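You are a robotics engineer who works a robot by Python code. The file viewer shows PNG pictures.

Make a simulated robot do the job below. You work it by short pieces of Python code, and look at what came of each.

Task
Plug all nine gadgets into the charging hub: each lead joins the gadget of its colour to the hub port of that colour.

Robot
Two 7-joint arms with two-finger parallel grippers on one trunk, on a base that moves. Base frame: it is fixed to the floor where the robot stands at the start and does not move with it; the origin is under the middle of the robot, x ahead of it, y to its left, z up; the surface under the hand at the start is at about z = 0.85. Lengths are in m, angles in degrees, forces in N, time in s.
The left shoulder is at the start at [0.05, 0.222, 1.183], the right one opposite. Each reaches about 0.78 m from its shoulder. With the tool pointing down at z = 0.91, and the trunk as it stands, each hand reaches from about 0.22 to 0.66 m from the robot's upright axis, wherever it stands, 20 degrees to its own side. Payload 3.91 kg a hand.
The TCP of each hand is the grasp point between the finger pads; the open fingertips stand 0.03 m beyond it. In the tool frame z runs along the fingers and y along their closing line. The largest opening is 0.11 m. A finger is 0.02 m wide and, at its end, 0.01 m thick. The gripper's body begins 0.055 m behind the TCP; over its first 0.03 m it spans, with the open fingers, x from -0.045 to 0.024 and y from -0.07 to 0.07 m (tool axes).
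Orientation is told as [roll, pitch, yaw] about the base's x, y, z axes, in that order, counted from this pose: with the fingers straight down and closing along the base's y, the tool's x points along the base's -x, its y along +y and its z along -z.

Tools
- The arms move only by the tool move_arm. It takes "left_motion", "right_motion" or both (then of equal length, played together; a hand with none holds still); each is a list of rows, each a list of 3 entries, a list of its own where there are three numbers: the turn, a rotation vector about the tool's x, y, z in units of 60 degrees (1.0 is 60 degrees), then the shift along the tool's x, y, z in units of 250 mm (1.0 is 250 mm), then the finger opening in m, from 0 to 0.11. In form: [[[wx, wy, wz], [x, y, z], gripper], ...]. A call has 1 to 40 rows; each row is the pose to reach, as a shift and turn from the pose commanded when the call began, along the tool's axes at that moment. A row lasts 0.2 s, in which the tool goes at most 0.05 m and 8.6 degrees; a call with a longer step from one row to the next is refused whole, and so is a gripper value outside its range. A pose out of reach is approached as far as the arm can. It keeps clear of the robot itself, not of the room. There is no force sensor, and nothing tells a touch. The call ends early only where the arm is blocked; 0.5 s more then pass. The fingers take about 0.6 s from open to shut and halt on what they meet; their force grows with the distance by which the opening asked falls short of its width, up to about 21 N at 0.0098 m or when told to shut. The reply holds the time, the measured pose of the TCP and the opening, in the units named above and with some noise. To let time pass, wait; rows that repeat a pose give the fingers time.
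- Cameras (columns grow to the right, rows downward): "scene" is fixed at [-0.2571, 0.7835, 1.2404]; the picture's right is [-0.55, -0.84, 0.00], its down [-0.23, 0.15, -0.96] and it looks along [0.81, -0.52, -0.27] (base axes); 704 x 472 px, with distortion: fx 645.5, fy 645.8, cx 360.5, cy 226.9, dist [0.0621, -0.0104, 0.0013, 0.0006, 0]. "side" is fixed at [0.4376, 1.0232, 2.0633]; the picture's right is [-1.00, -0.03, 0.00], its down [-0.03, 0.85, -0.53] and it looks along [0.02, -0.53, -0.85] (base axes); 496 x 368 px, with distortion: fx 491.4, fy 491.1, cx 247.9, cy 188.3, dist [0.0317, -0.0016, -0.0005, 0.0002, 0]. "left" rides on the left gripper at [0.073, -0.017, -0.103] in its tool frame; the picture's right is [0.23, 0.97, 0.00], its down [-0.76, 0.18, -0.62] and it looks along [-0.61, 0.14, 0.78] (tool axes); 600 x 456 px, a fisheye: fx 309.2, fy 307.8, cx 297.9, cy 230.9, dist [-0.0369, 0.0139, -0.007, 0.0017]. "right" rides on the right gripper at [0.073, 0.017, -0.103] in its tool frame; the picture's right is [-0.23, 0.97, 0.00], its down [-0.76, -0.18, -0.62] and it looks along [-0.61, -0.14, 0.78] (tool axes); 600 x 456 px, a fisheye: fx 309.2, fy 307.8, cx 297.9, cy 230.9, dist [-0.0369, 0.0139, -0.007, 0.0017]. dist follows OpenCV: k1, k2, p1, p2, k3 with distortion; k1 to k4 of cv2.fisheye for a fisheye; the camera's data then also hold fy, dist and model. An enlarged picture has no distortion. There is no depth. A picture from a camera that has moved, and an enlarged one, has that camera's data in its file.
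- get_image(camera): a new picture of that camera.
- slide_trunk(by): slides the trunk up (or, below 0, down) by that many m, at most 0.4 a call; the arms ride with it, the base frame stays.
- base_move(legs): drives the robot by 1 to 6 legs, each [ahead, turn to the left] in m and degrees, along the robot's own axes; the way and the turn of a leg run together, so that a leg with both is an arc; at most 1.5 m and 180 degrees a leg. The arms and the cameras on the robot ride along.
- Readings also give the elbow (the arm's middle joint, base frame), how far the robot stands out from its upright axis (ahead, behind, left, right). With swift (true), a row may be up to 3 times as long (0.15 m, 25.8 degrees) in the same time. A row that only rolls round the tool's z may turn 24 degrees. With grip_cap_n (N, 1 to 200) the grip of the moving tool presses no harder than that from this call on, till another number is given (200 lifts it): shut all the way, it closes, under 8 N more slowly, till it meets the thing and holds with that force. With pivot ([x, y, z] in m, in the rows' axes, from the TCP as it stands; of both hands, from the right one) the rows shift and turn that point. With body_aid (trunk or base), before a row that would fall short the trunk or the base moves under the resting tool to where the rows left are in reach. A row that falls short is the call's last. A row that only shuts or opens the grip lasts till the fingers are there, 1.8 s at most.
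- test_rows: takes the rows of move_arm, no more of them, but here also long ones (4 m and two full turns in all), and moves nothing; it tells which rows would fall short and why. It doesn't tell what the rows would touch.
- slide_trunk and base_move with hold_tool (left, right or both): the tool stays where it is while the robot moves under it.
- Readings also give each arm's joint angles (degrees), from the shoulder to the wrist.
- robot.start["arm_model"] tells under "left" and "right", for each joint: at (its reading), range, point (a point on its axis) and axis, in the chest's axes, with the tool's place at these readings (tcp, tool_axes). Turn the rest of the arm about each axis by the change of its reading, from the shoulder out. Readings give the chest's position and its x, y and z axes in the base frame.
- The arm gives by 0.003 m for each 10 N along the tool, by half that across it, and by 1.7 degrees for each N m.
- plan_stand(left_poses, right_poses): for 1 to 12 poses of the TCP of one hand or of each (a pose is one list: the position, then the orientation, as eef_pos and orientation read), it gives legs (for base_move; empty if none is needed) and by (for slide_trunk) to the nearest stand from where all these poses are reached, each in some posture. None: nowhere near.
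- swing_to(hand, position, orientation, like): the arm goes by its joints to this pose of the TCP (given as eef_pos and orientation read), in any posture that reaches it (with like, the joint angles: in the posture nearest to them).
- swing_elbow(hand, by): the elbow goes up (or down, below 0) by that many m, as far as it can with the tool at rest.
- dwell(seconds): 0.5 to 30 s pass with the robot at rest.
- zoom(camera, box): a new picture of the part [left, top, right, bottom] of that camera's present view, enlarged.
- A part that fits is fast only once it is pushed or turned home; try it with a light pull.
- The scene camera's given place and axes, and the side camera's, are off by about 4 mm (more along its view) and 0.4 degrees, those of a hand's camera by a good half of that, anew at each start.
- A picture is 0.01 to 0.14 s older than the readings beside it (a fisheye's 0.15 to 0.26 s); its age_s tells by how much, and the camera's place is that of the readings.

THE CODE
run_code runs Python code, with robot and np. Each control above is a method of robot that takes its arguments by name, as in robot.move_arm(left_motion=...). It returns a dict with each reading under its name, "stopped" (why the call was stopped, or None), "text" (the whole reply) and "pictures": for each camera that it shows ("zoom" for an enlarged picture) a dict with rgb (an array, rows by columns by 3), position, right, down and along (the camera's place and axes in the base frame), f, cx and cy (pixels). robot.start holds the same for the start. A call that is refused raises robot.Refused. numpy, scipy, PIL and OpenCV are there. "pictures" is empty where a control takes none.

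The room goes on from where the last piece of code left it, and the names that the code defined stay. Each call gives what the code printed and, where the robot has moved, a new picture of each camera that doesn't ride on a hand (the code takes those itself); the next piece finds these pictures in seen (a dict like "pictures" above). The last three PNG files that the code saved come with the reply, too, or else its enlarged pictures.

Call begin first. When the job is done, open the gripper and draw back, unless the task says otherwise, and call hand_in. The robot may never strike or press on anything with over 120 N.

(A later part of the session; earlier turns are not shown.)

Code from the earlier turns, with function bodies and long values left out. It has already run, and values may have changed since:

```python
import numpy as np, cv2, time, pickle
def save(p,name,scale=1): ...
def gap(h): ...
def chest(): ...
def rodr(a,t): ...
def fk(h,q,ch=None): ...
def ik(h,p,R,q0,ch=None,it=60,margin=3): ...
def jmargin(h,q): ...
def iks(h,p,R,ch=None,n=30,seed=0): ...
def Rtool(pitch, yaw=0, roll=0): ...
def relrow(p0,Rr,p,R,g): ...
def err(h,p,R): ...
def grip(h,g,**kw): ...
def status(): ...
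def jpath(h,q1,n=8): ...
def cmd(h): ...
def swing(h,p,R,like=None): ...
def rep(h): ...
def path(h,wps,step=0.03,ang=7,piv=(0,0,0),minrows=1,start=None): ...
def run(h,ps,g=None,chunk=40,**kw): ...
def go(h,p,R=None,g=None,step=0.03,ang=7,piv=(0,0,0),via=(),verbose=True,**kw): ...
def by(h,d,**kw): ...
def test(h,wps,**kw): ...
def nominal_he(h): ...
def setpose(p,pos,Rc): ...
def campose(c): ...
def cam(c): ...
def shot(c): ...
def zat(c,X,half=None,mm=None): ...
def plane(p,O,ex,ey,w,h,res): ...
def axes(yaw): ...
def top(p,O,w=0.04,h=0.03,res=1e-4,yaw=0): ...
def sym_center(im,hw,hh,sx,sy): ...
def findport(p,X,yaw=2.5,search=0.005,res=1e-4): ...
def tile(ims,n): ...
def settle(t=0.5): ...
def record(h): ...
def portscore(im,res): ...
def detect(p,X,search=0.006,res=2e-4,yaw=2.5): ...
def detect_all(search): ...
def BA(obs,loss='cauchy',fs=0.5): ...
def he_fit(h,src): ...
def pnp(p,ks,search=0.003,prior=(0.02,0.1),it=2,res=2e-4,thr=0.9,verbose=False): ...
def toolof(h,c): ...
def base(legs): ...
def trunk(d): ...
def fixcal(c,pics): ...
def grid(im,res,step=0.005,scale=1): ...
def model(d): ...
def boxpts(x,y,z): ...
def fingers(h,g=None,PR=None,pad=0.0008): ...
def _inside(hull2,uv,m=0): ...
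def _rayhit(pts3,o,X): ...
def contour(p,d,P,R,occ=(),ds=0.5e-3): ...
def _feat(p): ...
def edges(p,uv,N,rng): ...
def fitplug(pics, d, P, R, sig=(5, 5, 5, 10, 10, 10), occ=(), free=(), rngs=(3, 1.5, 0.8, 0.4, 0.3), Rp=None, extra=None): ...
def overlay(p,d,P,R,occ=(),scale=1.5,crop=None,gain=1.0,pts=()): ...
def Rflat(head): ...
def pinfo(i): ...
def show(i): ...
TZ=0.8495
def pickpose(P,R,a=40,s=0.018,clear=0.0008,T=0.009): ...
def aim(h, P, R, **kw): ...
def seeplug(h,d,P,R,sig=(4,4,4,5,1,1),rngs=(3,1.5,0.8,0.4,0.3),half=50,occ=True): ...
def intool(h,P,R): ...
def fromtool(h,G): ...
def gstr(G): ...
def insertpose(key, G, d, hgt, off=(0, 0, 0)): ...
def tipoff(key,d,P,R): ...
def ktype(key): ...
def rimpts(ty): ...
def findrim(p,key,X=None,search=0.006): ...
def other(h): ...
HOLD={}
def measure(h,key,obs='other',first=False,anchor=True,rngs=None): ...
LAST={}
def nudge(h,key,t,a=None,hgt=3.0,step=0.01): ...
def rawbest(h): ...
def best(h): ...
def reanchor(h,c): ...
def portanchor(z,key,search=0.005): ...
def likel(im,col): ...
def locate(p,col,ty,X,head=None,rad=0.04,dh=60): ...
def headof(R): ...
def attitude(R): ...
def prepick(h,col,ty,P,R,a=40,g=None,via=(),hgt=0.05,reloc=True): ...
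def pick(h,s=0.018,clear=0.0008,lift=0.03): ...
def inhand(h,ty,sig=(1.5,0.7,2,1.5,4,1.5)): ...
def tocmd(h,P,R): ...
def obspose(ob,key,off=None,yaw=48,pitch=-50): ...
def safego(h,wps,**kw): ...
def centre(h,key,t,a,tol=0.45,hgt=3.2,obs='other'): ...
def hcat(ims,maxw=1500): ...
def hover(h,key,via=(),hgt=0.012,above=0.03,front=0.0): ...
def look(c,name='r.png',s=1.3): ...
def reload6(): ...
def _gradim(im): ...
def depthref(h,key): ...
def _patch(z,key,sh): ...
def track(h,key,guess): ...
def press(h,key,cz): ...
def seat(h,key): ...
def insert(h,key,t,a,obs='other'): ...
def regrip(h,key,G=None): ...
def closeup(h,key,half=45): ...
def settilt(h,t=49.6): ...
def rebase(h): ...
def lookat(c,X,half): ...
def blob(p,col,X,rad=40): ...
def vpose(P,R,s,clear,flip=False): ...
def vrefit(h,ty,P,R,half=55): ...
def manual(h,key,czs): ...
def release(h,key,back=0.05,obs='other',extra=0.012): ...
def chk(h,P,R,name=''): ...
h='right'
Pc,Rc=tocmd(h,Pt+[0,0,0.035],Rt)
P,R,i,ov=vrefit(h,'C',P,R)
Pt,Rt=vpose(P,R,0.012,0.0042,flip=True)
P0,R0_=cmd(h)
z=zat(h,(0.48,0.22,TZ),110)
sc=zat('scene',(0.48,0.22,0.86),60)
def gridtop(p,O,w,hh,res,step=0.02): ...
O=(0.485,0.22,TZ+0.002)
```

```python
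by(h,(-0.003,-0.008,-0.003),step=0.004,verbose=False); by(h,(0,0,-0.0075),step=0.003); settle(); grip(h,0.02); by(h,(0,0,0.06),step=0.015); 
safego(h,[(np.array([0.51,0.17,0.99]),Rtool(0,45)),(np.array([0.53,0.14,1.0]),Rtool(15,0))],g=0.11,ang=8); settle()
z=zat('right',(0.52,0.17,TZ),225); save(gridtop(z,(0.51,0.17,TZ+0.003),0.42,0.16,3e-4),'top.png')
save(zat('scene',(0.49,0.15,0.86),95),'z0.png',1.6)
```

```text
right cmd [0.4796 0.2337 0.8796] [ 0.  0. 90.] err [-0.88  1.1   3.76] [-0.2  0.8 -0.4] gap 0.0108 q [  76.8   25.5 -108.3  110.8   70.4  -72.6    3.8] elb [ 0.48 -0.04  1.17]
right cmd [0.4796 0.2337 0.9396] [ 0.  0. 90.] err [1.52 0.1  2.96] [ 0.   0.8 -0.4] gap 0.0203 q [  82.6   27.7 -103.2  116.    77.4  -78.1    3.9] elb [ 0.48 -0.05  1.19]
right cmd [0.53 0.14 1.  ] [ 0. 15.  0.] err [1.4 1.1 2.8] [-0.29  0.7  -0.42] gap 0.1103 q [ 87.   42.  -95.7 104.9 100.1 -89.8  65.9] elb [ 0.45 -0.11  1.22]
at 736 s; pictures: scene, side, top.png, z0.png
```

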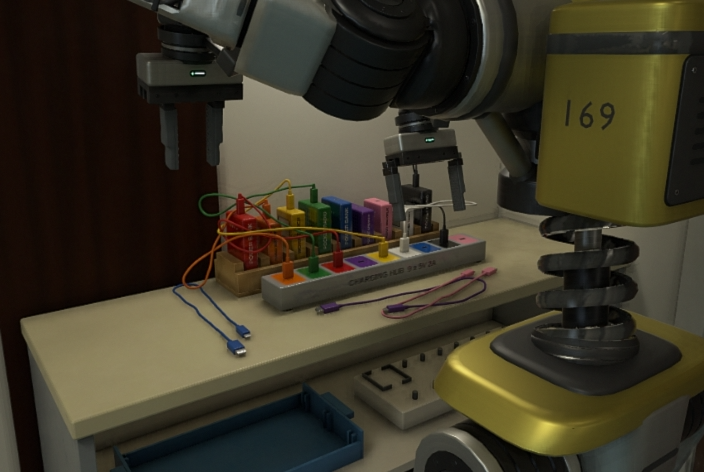

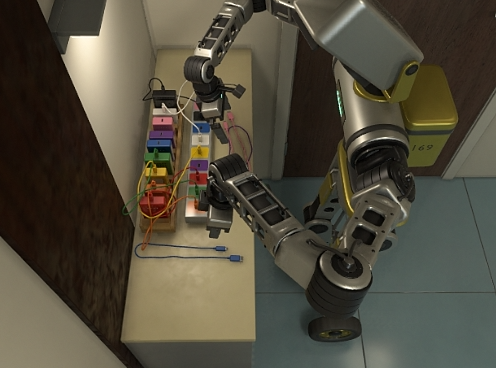

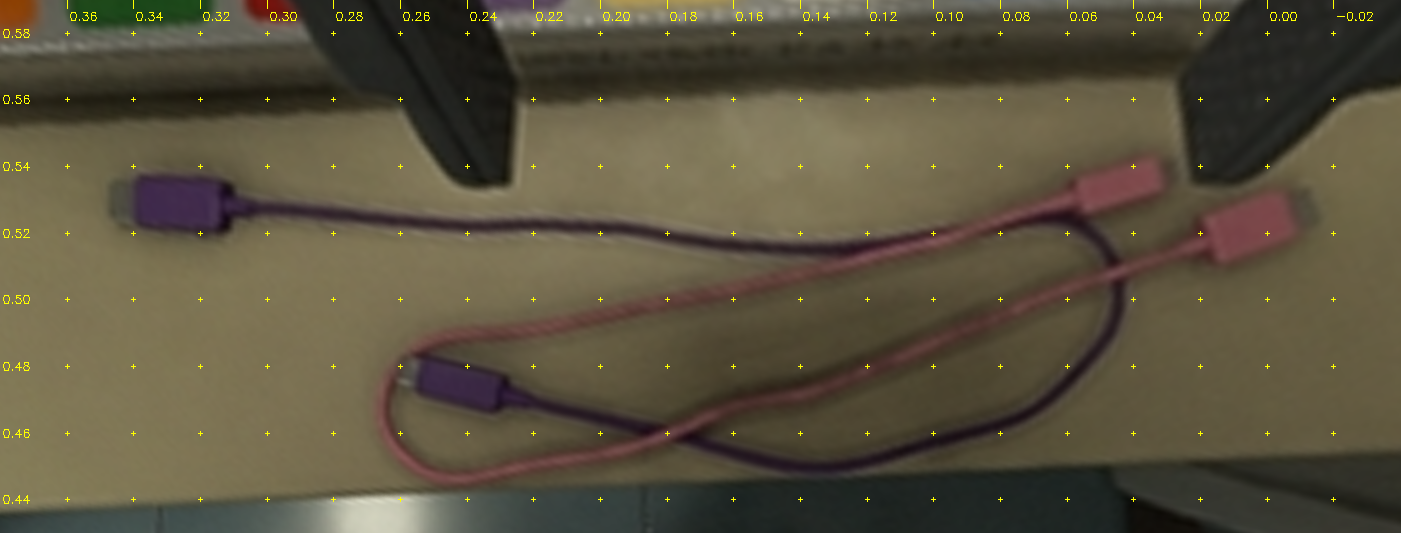

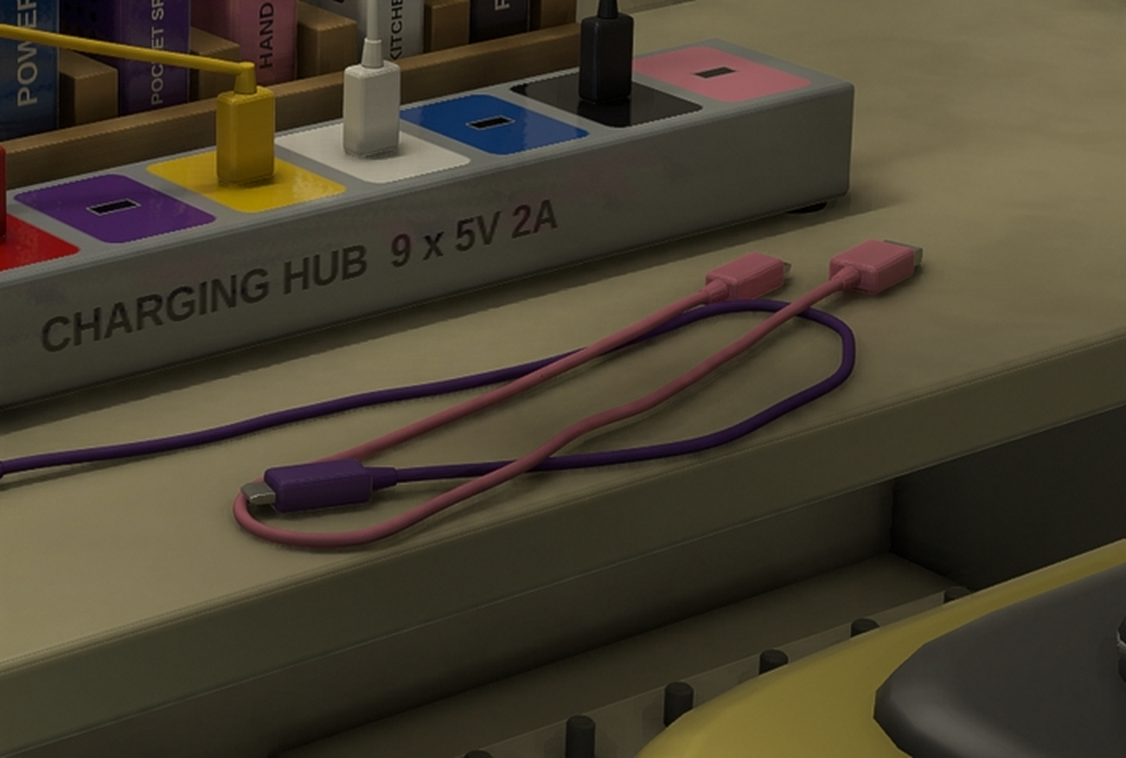

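```python
P,R=locate(z,'pink','A',(0.521,0.005),-72,0.015,20)
ov=prepick(h,'pink','A',P,R,a=40,g=0.026,via=[(np.array([0.51,0.09,1.0]),Rtool(15,55)),(np.array([0.51,0.04,0.98]),Rtool(28,105))]); save(ov,'z0.png')
save(shot('right')['rgb'][::-1,::-1],'r.png',1.5); save(zat('side',(0.55,0.05,0.92),70),'z1.png')
```

```text
located pink A [ 0.5252 -0.0043  0.854 ] head -71 score 0.93
right cmd [0.5156 0.023  0.9279] [  0.2  39.8 109. ] err [ 1.74 -0.46  4.82] [-0.25  0.8  -0.39] gap 0.0395 q [  87.5   42.2 -120.6  120.8   57.3 -101.5  -20.2] elb [ 0.45 -0.11  1.21]
located pink A [ 0.5262 -0.0048  0.854 ] head -71.0 score 1.10
[ 0.5267 -0.0051  0.8522] head -71.0 rise -0.6 roll 0.1 x [-1.82 -0.36  0.48 -0.03 -0.62 -0.15] sd [0.47 0.05 0.09 0.17 0.88 0.89] n 206 inl 1.00 med 0.019
at 740 s; pictures: scene, side, z0.png, r.png, z1.png
```

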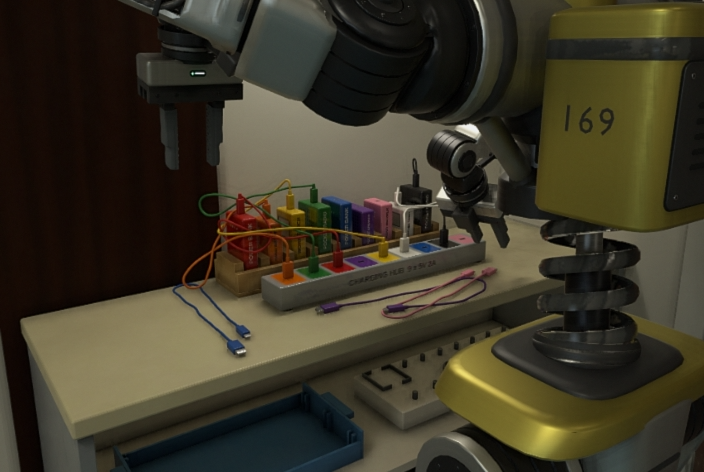

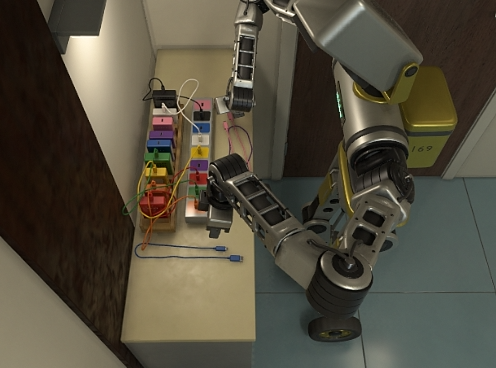

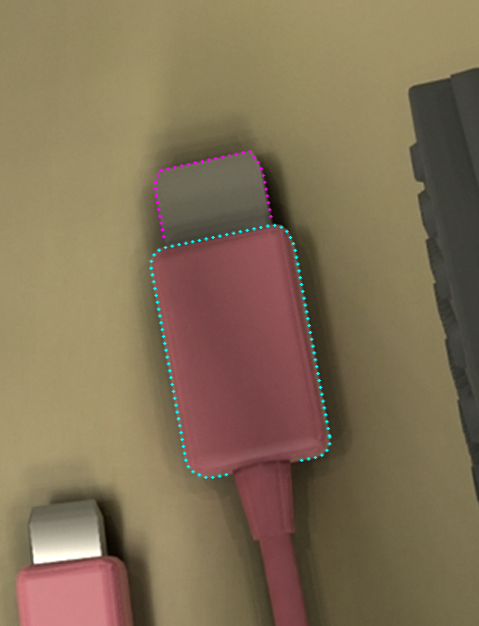

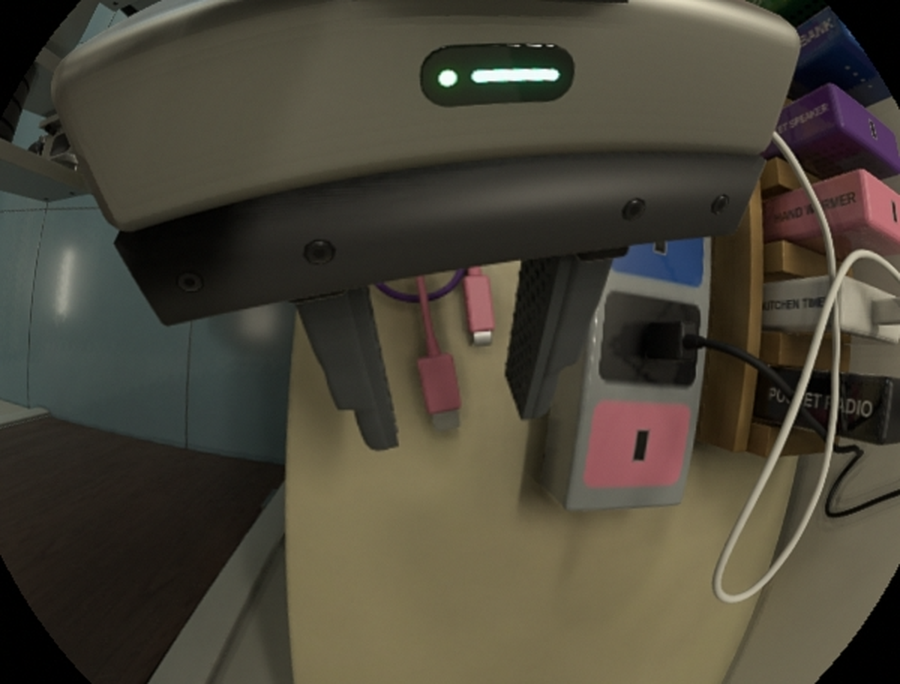

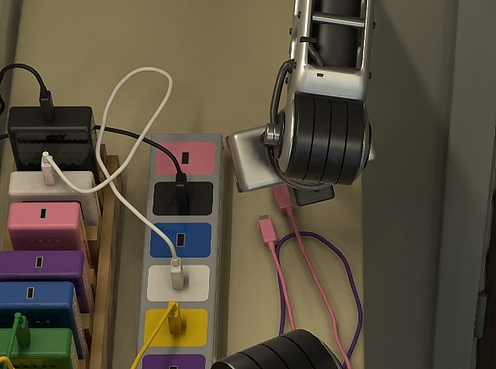

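```python
ov=pick(h); save(ov,'z1.png'); rep(h); print(gstr(HOLD[h]))
```

```text
[ 0.5268 -0.0049  0.8533] head -71.1 rise -1.0 roll 0.5 x [ 1.13 -0.19 -0.2  -0.05 -0.39 -0.33] sd [0.38 0.05 0.09 0.16 0.74 0.85] n 208 inl 1.00 med 0.019
[ 0.5277 -0.0042  0.8534] head -71.2 rise -1.2 roll 0.4 x [ 0.04 -1.04 -0.4  -0.06 -0.23  0.13] sd [0.36 0.06 0.09 0.17 0.74 0.86] n 209 inl 1.00 med 0.015
last step [ 1.1  0.3 -2.8]
gap 0.0151
in hand [ 6.9  -0.17 39.13] tilt 49.9 side -0.1 twist -0.1 gap 0.0151 x [ 0.34 -0.17  1.32  0.06  1.02 -0.1 ] sd [0.42 0.07 0.13 0.4  0.86 1.08] n 99 inl 0.98 med 0.014
right cmd [0.519  0.0236 0.907 ] [ -0.5  40.  108.6] err [0.1  0.07 3.8 ] [ 0.04  0.58 -0.18] gap 0.0151 q [  84.1   41.2 -121.   118.    53.8  -99.6  -19.5] elb [ 0.45 -0.11  1.2 ]
in hand [ 6.9  -0.17 39.13] tilt 49.9 side 0.0 twist 0.0
at 746 s; pictures: scene, side, z1.png
```

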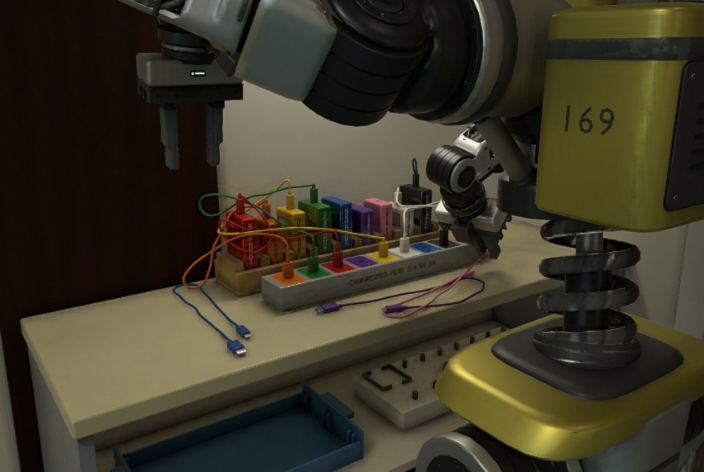

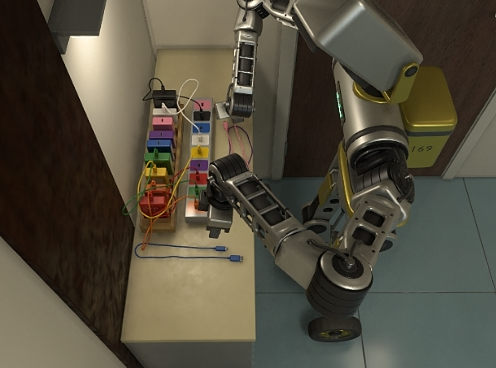

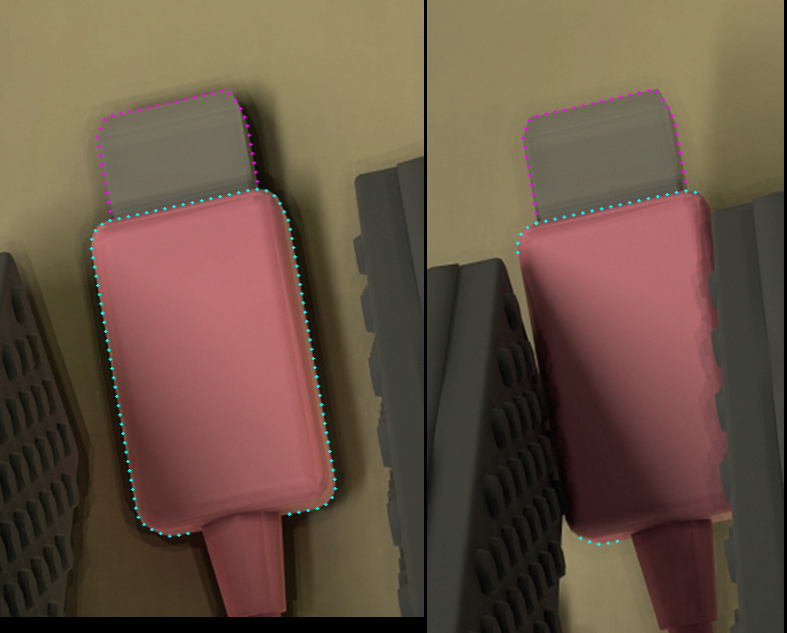

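```python
safego(h,[(np.array([0.515,0.06,0.97]),Rtool(35,100)),(np.array([0.52,0.12,1.04]),Rtool(25,85)),(np.array([0.53,0.17,1.09]),Rtool(15,70))],step=0.018,ang=6); settle()
X=np.array([0.50,0.17,0.95]); save(zat('scene',X,130),'z0.png',1.5)
```

```text
right cmd [0.53 0.17 1.09] [ 0. 15. 70.] err [ 3.7 -0.5  4.6] [ 0.11  0.58 -0.36] gap 0.0151 q [ 105.9   30.3 -100.6  106.5  105.2  -98.8    7.9] elb [ 0.47 -0.06  1.31]
at 749 s; pictures: scene, side, z0.png
```

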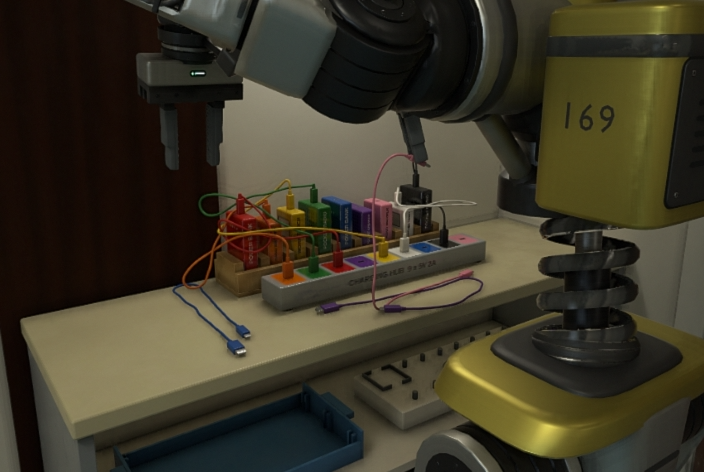

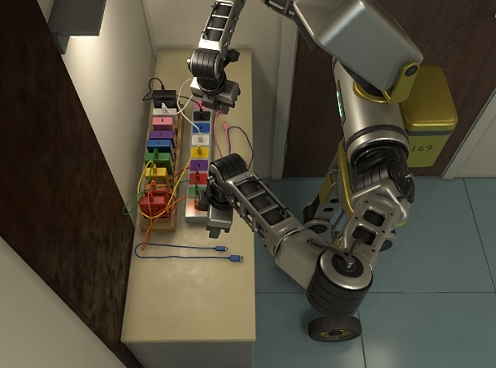

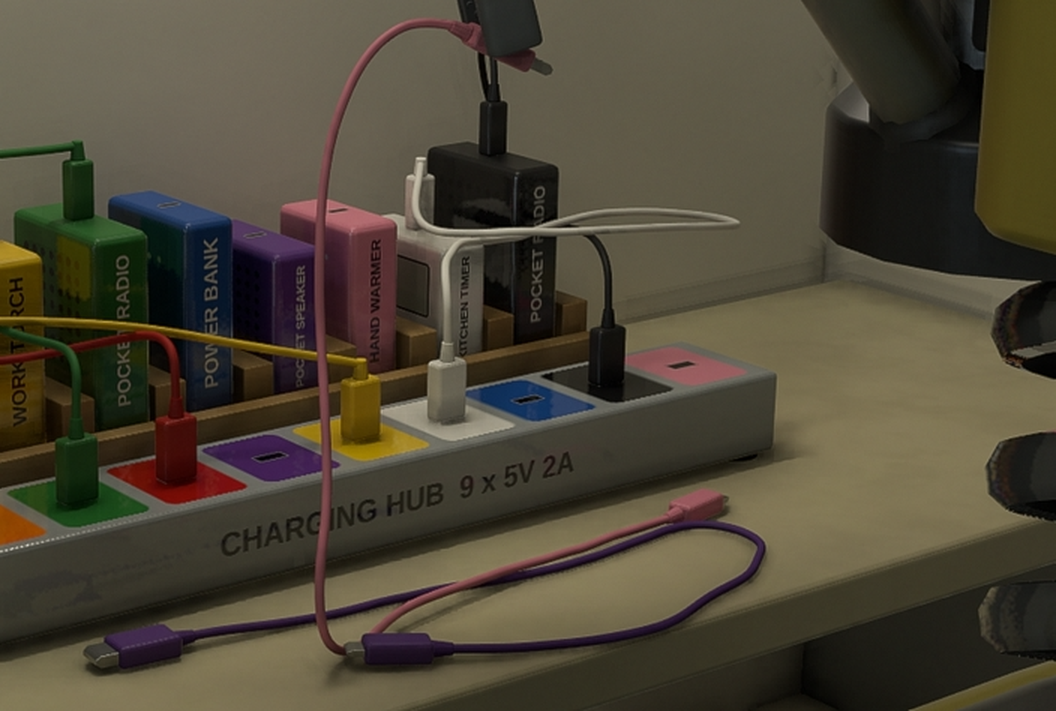

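```python
safego(h,[(np.array([0.56,0.18,1.14]),Rtool(0,50)),(np.array([0.58,0.13,1.17]),Rtool(-15,25))],step=0.018,ang=6); settle()
X=np.array([0.52,0.13,0.98]); save(zat('scene',X,150),'z0.png',1.5)
```

```text
right cmd [0.58 0.13 1.17] [ -0. -15.  25.] err [3.7 2.1 3.6] [ 0.1   0.71 -0.1 ] gap 0.0151 q [113.4  49.6 -94.2 112.3  99.9 -85.7  41.6] elb [ 0.41 -0.14  1.32]
at 752 s; pictures: scene, side, z0.png
```

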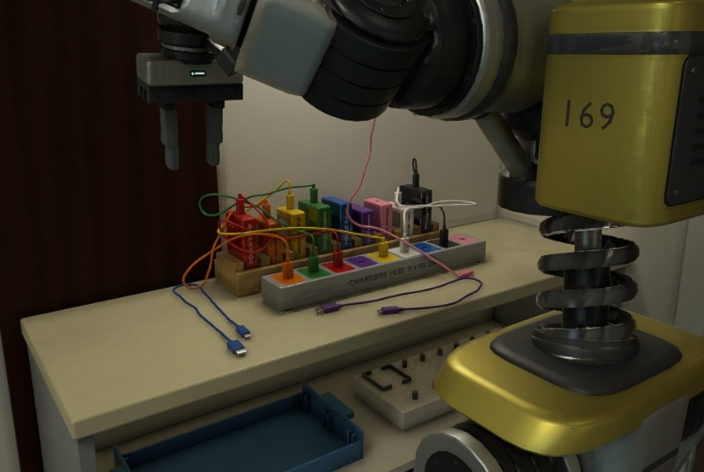

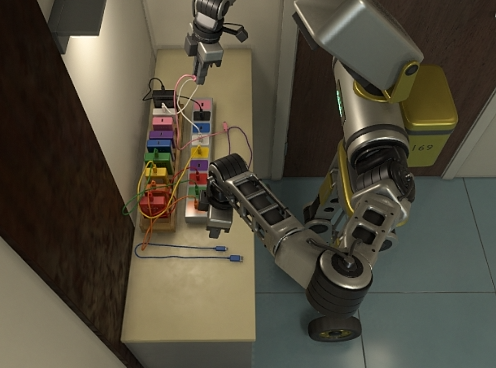

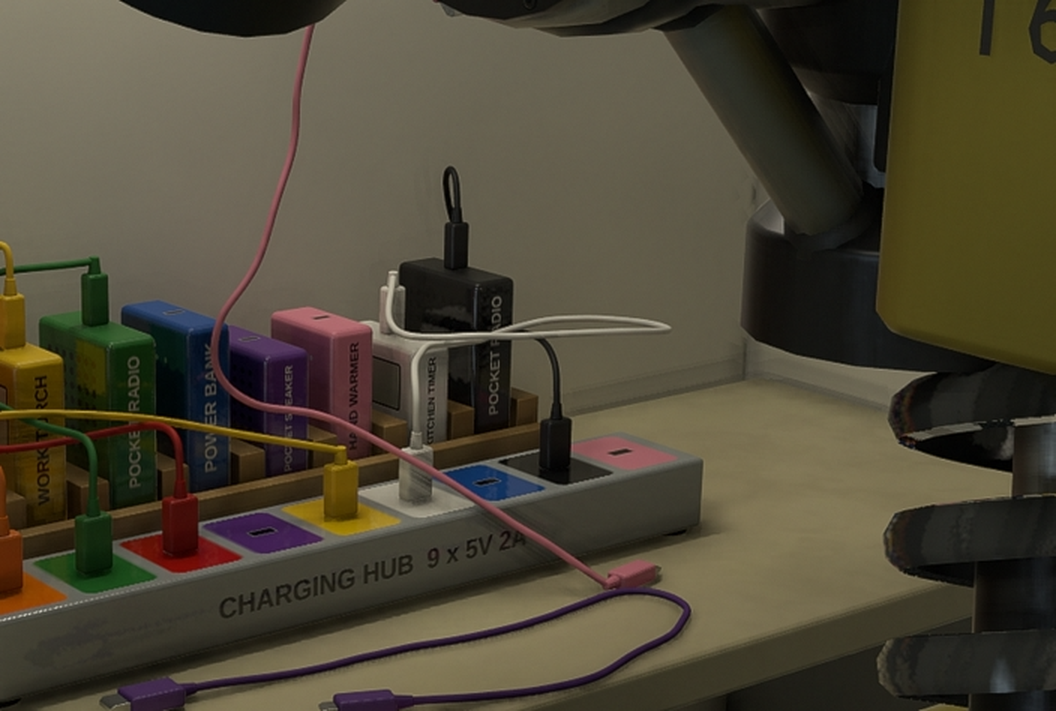

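```python
safego(h,[(np.array([0.56,0.02,1.15]),Rtool(-20,10)),(np.array([0.56,-0.10,1.10]),Rtool(-25,0)),(np.array([0.57,-0.18,1.03]),Rtool(-25,-10))],step=0.02,ang=6); settle()
X=np.array([0.56,-0.02,0.96]); save(zat('scene',X,110),'z0.png',1.3); save(zat('side',X,80),'z1.png',1.5)
```

```text
ELBOW near wall [0.2127, -0.2377, 1.2283]
right cmd [ 0.57 -0.18  1.03] [ -0. -25. -10.] err [ 0.2 -0.9  3.6] [-0.25  0.65 -0.17] gap 0.0151 q [  97.    95.7 -101.3  111.    74.7  -65.2   32.1] elb [ 0.21 -0.24  1.23]
at 757 s; pictures: scene, side, z0.png, z1.png
```

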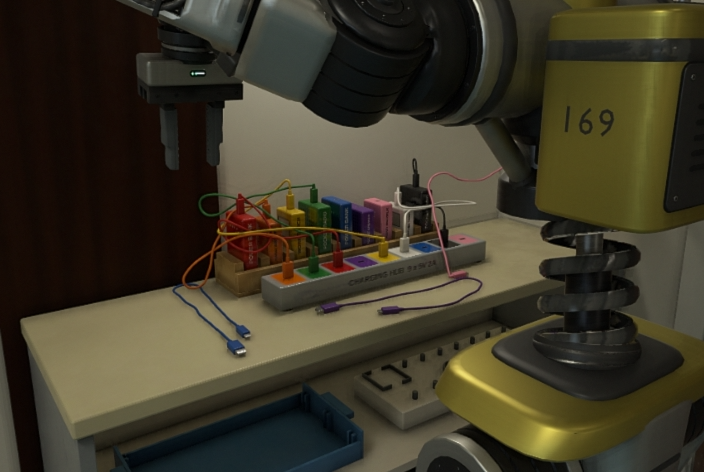

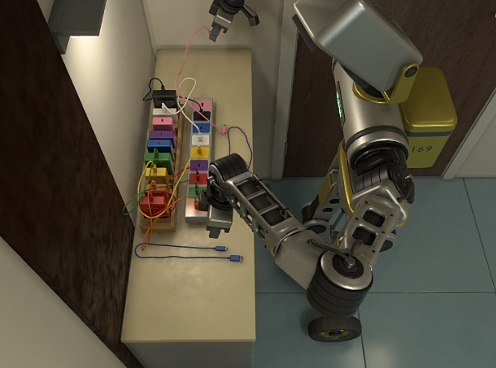

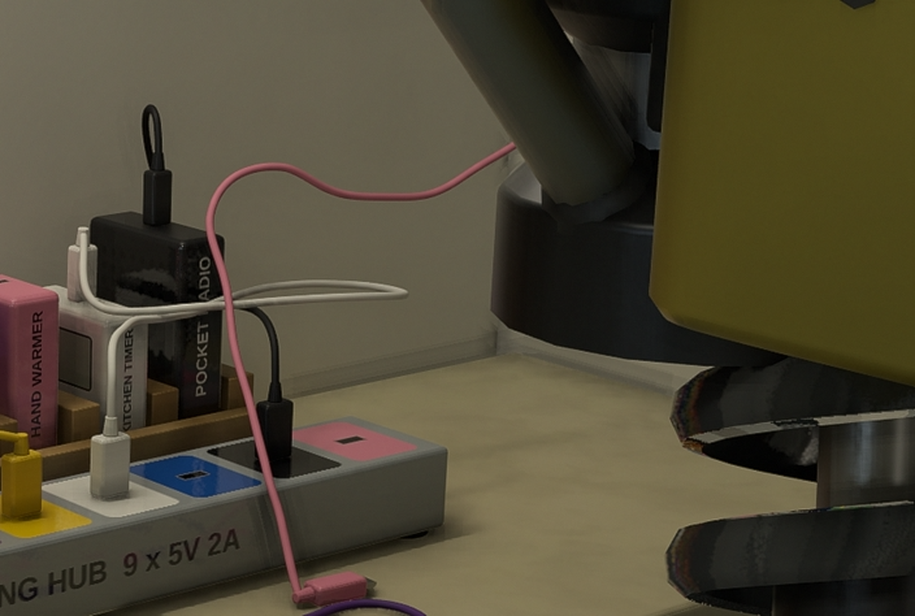

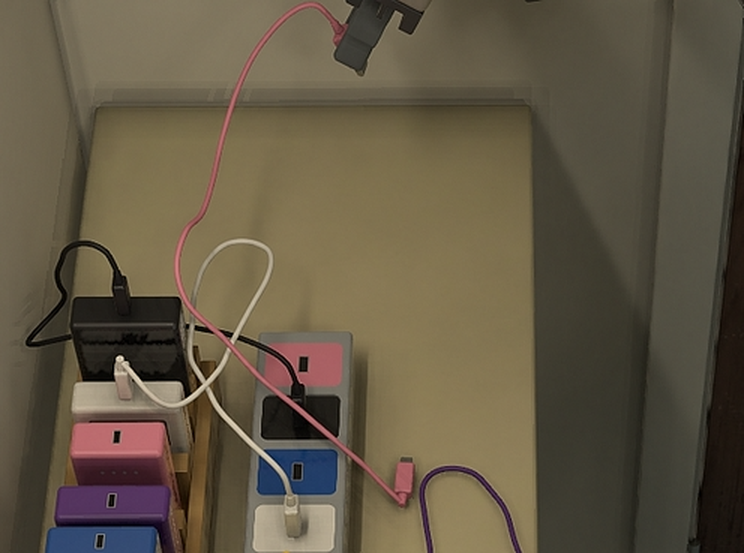

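```python
Po,Ro=obspose('left','h_pink',off=(-0.12,0.25,0.145)); print(Po)
safego('left',[(np.array([0.55,0.30,1.10]),Rtool(-35,-35)),(Po,Ro)],g=0.0)
hover(h,'h_pink',via=[(np.array([0.56,-0.12,0.99]),Rtool(-42,0)),(np.array([0.56,-0.04,0.965]),Rtool(-50,2.5))],hgt=0.014,above=0.008)
t,a=measure(h,'h_pink',first=True); save(hcat(LAST['ims']+LAST['vs']),'z0.png'); rep(h); save(zat('scene',X,110),'z1.png',1.3)
```

```text
[0.5851 0.1612 1.0256]
left cmd [0.5851 0.1612 1.0256] [  0. -50. -48.] err [-3.57  2.23 -0.32] [-0.23 -0.04 -0.55] gap 0.0 q [  98.3    6.9 -114.   104.9   36.3  -40.    80.6] elb [0.48 0.53 1.27]
right cmd [ 0.5861 -0.0084  0.9409] [  0.3 -50.    2.3] err [1.57 2.64 3.03] [-0.45  0.72 -0.41] gap 0.0151 q [  81.3   76.2 -119.5  126.7    4.2  -49.5   94.6] elb [ 0.31 -0.22  1.21]
tip [ 2.09  1.27 14.29] ang [-0.8  0.3 -0.1] rim 0.66 0.54 inl 0.77 n 189 in hand [ 6.98 -0.21 39.19] tilt 50.2 side -0.7 twist -0.2
right cmd [ 0.5861 -0.0084  0.9409] [  0.3 -50.    2.3] err [1.27 2.64 3.03] [-0.45  0.72 -0.41] gap 0.0151 q [  81.3   76.3 -119.5  126.8    4.3  -49.5   94.5] elb [ 0.31 -0.22  1.21]
at 764 s; pictures: scene, side, z0.png, z1.png
```

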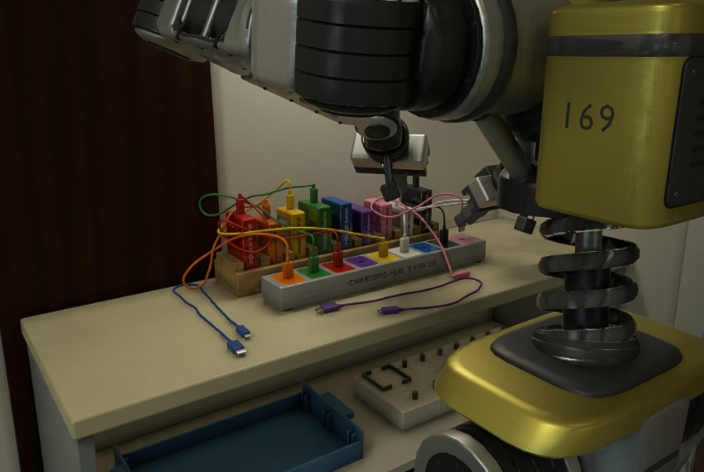

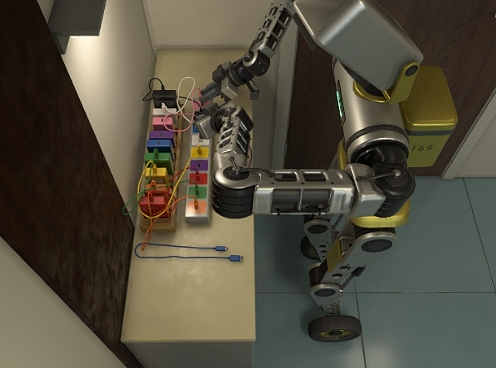

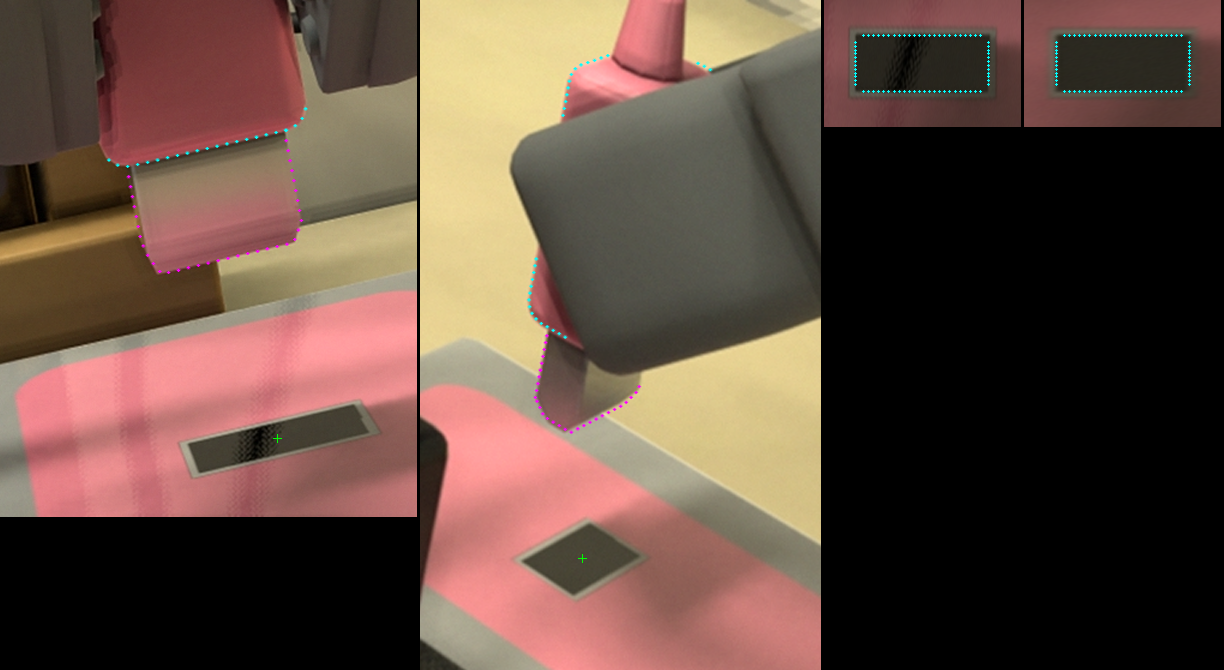

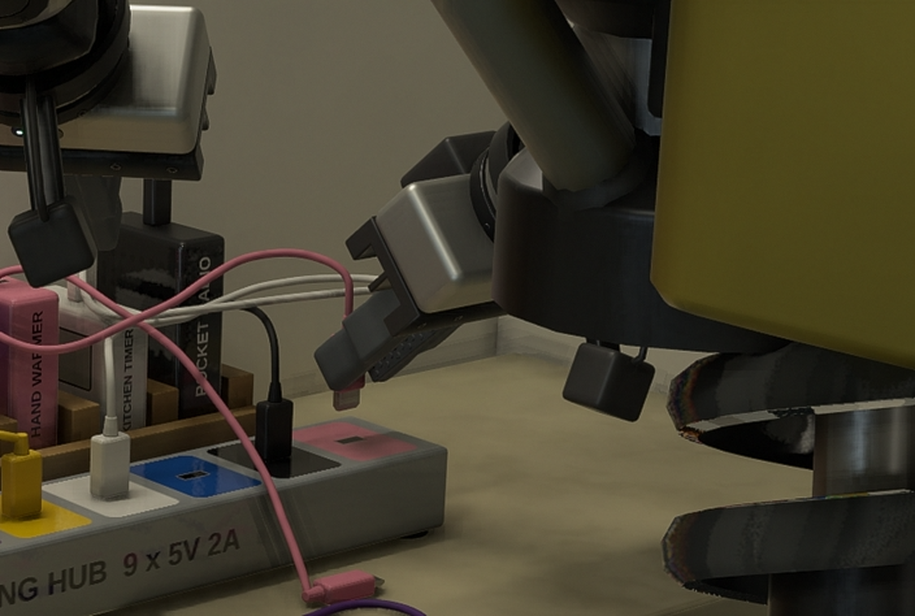

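```python
ok=insert(h,'h_pink',t,a); print(ok)
```

```text
tip [-1.31 -0.49  4.66] ang [0.4 0.  0.7] rim 0.60 0.46 inl 0.86 n 194 in hand [ 6.99 -0.17 39.18] tilt 50.4 side -0.7 twist -0.4
tip [ 0.04 -0.31  3.45] ang [ 0.4 -0.   0.6] rim 0.54 0.44 inl 0.84 n 190 in hand [ 6.99 -0.17 39.18] tilt 50.2 side -0.8 twist -0.4
   cz -3.5 tip -2.75 shoulder 6.25 lag 0.8 (read 0.2) dy -0.2 ncc 0.73 slip -0.10
   cz -7.5 tip -4.35 shoulder 4.65 lag 3.2 (read 3.1) dy -0.0 ncc 0.67 slip -0.12
   cz -11.5 tip -9.00 shoulder -0.00 lag 2.5 (read 2.7) dy -0.0 ncc 0.45 slip -0.07
   cz -13.5 tip -9.50 shoulder -0.50 lag 4.0 (read 3.8) dy -0.0 ncc 0.42 slip -0.13
   cz -15.3 tip -9.65 shoulder -0.65 lag 5.7 (read 5.5) dy -0.0 ncc 0.41 slip -0.07
True
at 772 s; pictures: scene, side, z0.png, z1.png
```

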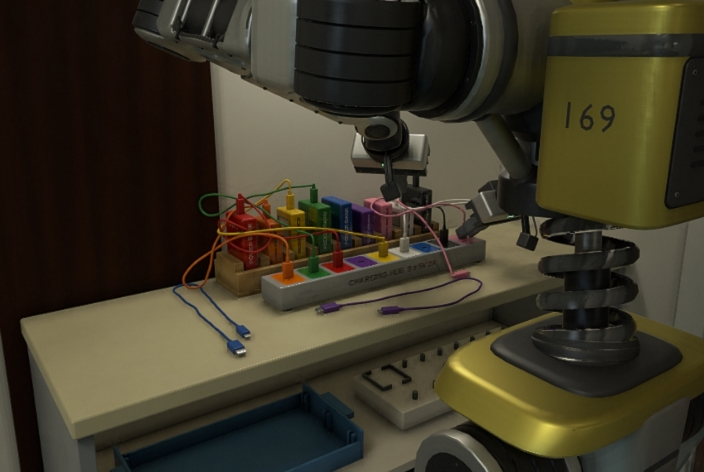

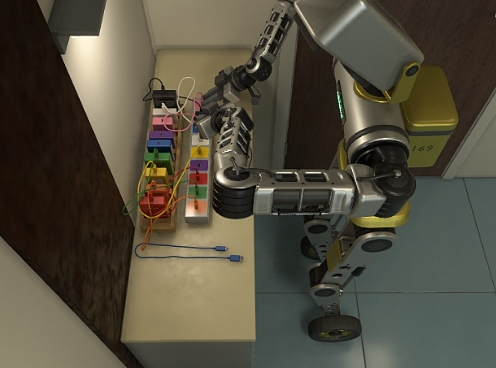

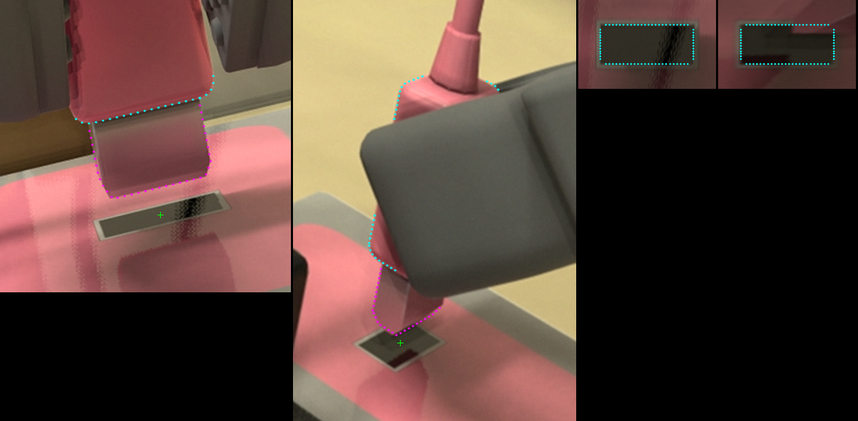

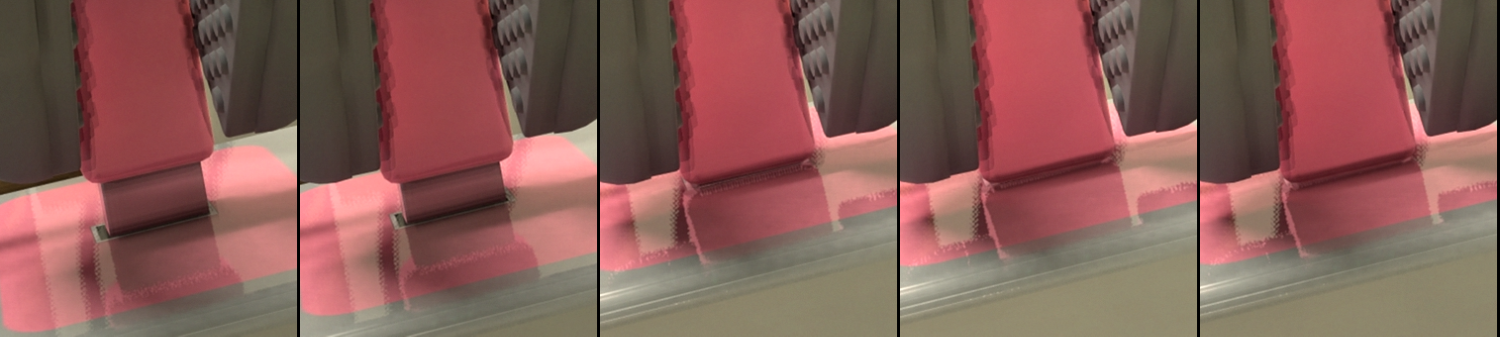

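```python
save(release(h,'h_pink'),'z2.png',0.7)
go('left',np.array([0.55,0.40,1.13]),Rtool(-30,-30),via=[(cmd('left')[0]+[-0.02,0.04,0.07],cmd('left')[1])])
safego(h,[(np.array([0.51,0.0,0.99]),Rtool(-25,0)),(np.array([0.51,0.03,0.99]),Rtool(-5,0))],g=0.06); settle()
save(shot('right')['rgb'][::-1,::-1],'r.png',1.5); X=np.array([0.6,0.07,0.94]); save(hcat([zat('scene',X,80)['rgb'],zat('left',X,80)['rgb'][::-1,::-1]]),'z0.png')
```

```text
left cmd [0.55 0.4  1.13] [ -0. -30. -30.] err [-1.7  4.5  0.8] [-0.2  0.  -0.3] gap 0.0 q [ 131.4   43.3 -122.1  127.3   89.4  -50.3   50.1] elb [0.35 0.7  1.37]
right cmd [0.51 0.03 0.99] [ 0. -5.  0.] err [-1.5  0.7  2.4] [-0.2   0.7  -0.22] gap 0.0601 q [ 101.7   69.3 -113.1  127.9   81.8  -76.1   62.6] elb [ 0.34 -0.21  1.24]
at 780 s; pictures: scene, side, z2.png, r.png, z0.png
```

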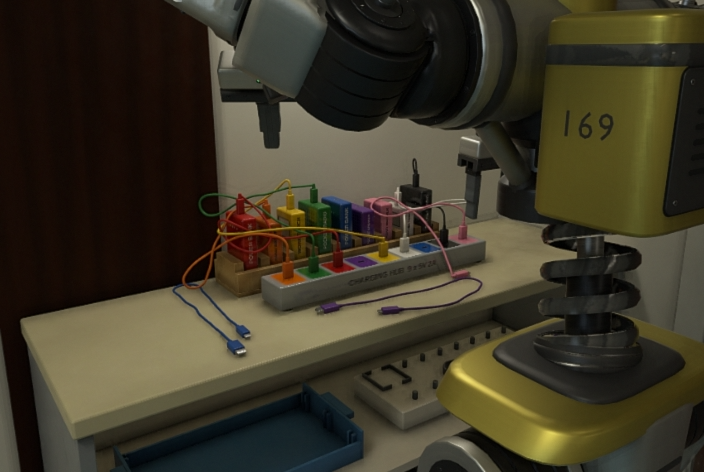

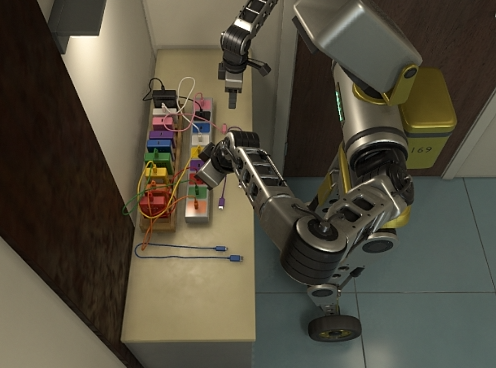

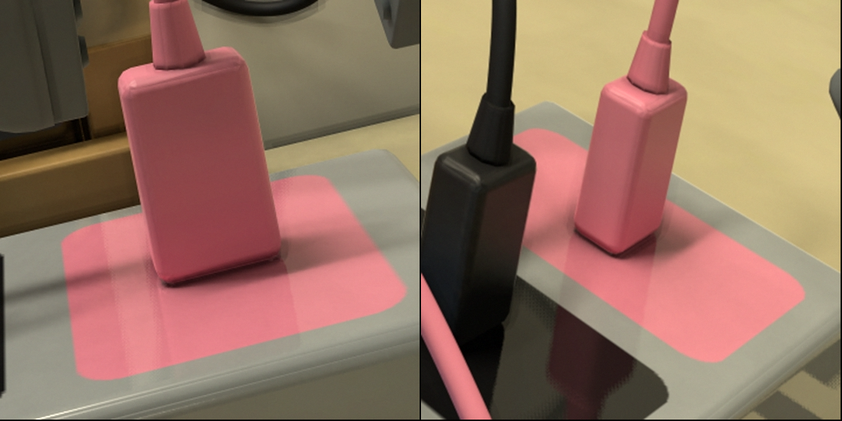

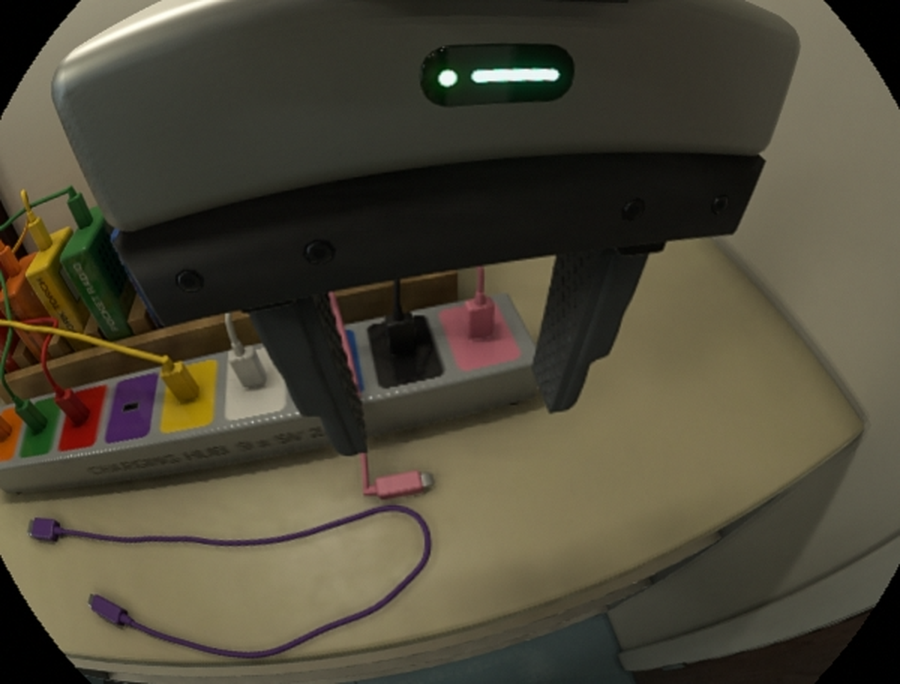

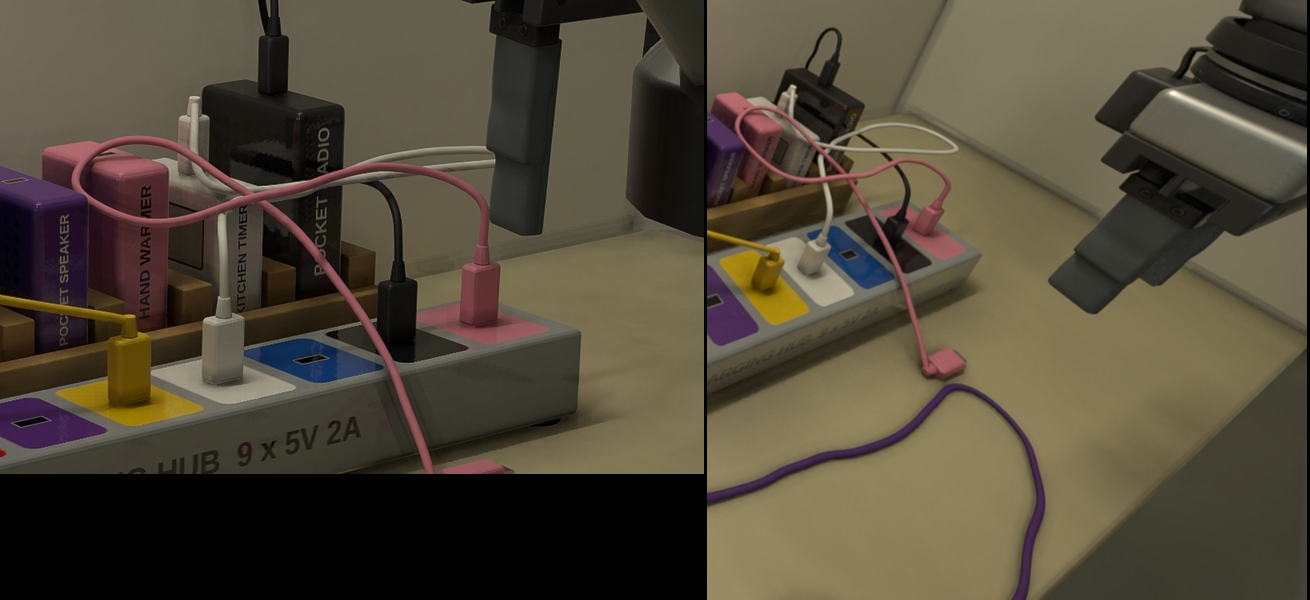

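```python
z=zat(h,(0.535,0.05,TZ),70); P,R=locate(z,'pink','C',(0.535,0.052),-85,0.025)
Pt,Rt=vpose(P,R,0.011,0.0042); Pc,Rc=tocmd(h,Pt+[-0.004,0,0.035],Rt)
safego(h,[(np.array([0.50,0.02,0.97]),Rtool(0,50)),(Pc+[-0.02,-0.01,0.03],Rc),(Pc,Rc)],g=0.035,ang=8); settle()
z=zat(h,P-0.01*R[:,2],80); P,R=locate(z,'pink','C',P-0.013*R[:,2],headof(R),0.015,24)
P,R,i,ov=vrefit(h,'C',P,R); save(ov,'z0.png'); save(zat('scene',X,80),'z1.png',1.3)
```

```text
located pink C [0.5378 0.044  0.854 ] head -91 score 0.95
right cmd [0.5351 0.0544 0.9143] [ 0.1 -0.3 88.9] err [-1.25  0.29  3.63] [-0.35  0.73 -0.32] gap 0.0348 q [  90.3   56.5 -115.9  113.6   80.   -66.9  -26.4] elb [ 0.4  -0.17  1.23]
located pink C [0.5383 0.044  0.854 ] head -91.0 score 1.03
[0.5389 0.0443 0.8542] head -89.7 rise -0.0 roll -0.2 x [ 0.22 -0.67 -0.33  1.34 -0.01  0.18] sd [0.98 0.14 0.35 0.22 1.1  1.  ] n 154 inl 1.00 med 0.011
at 784 s; pictures: scene, side, z0.png, z1.png
```

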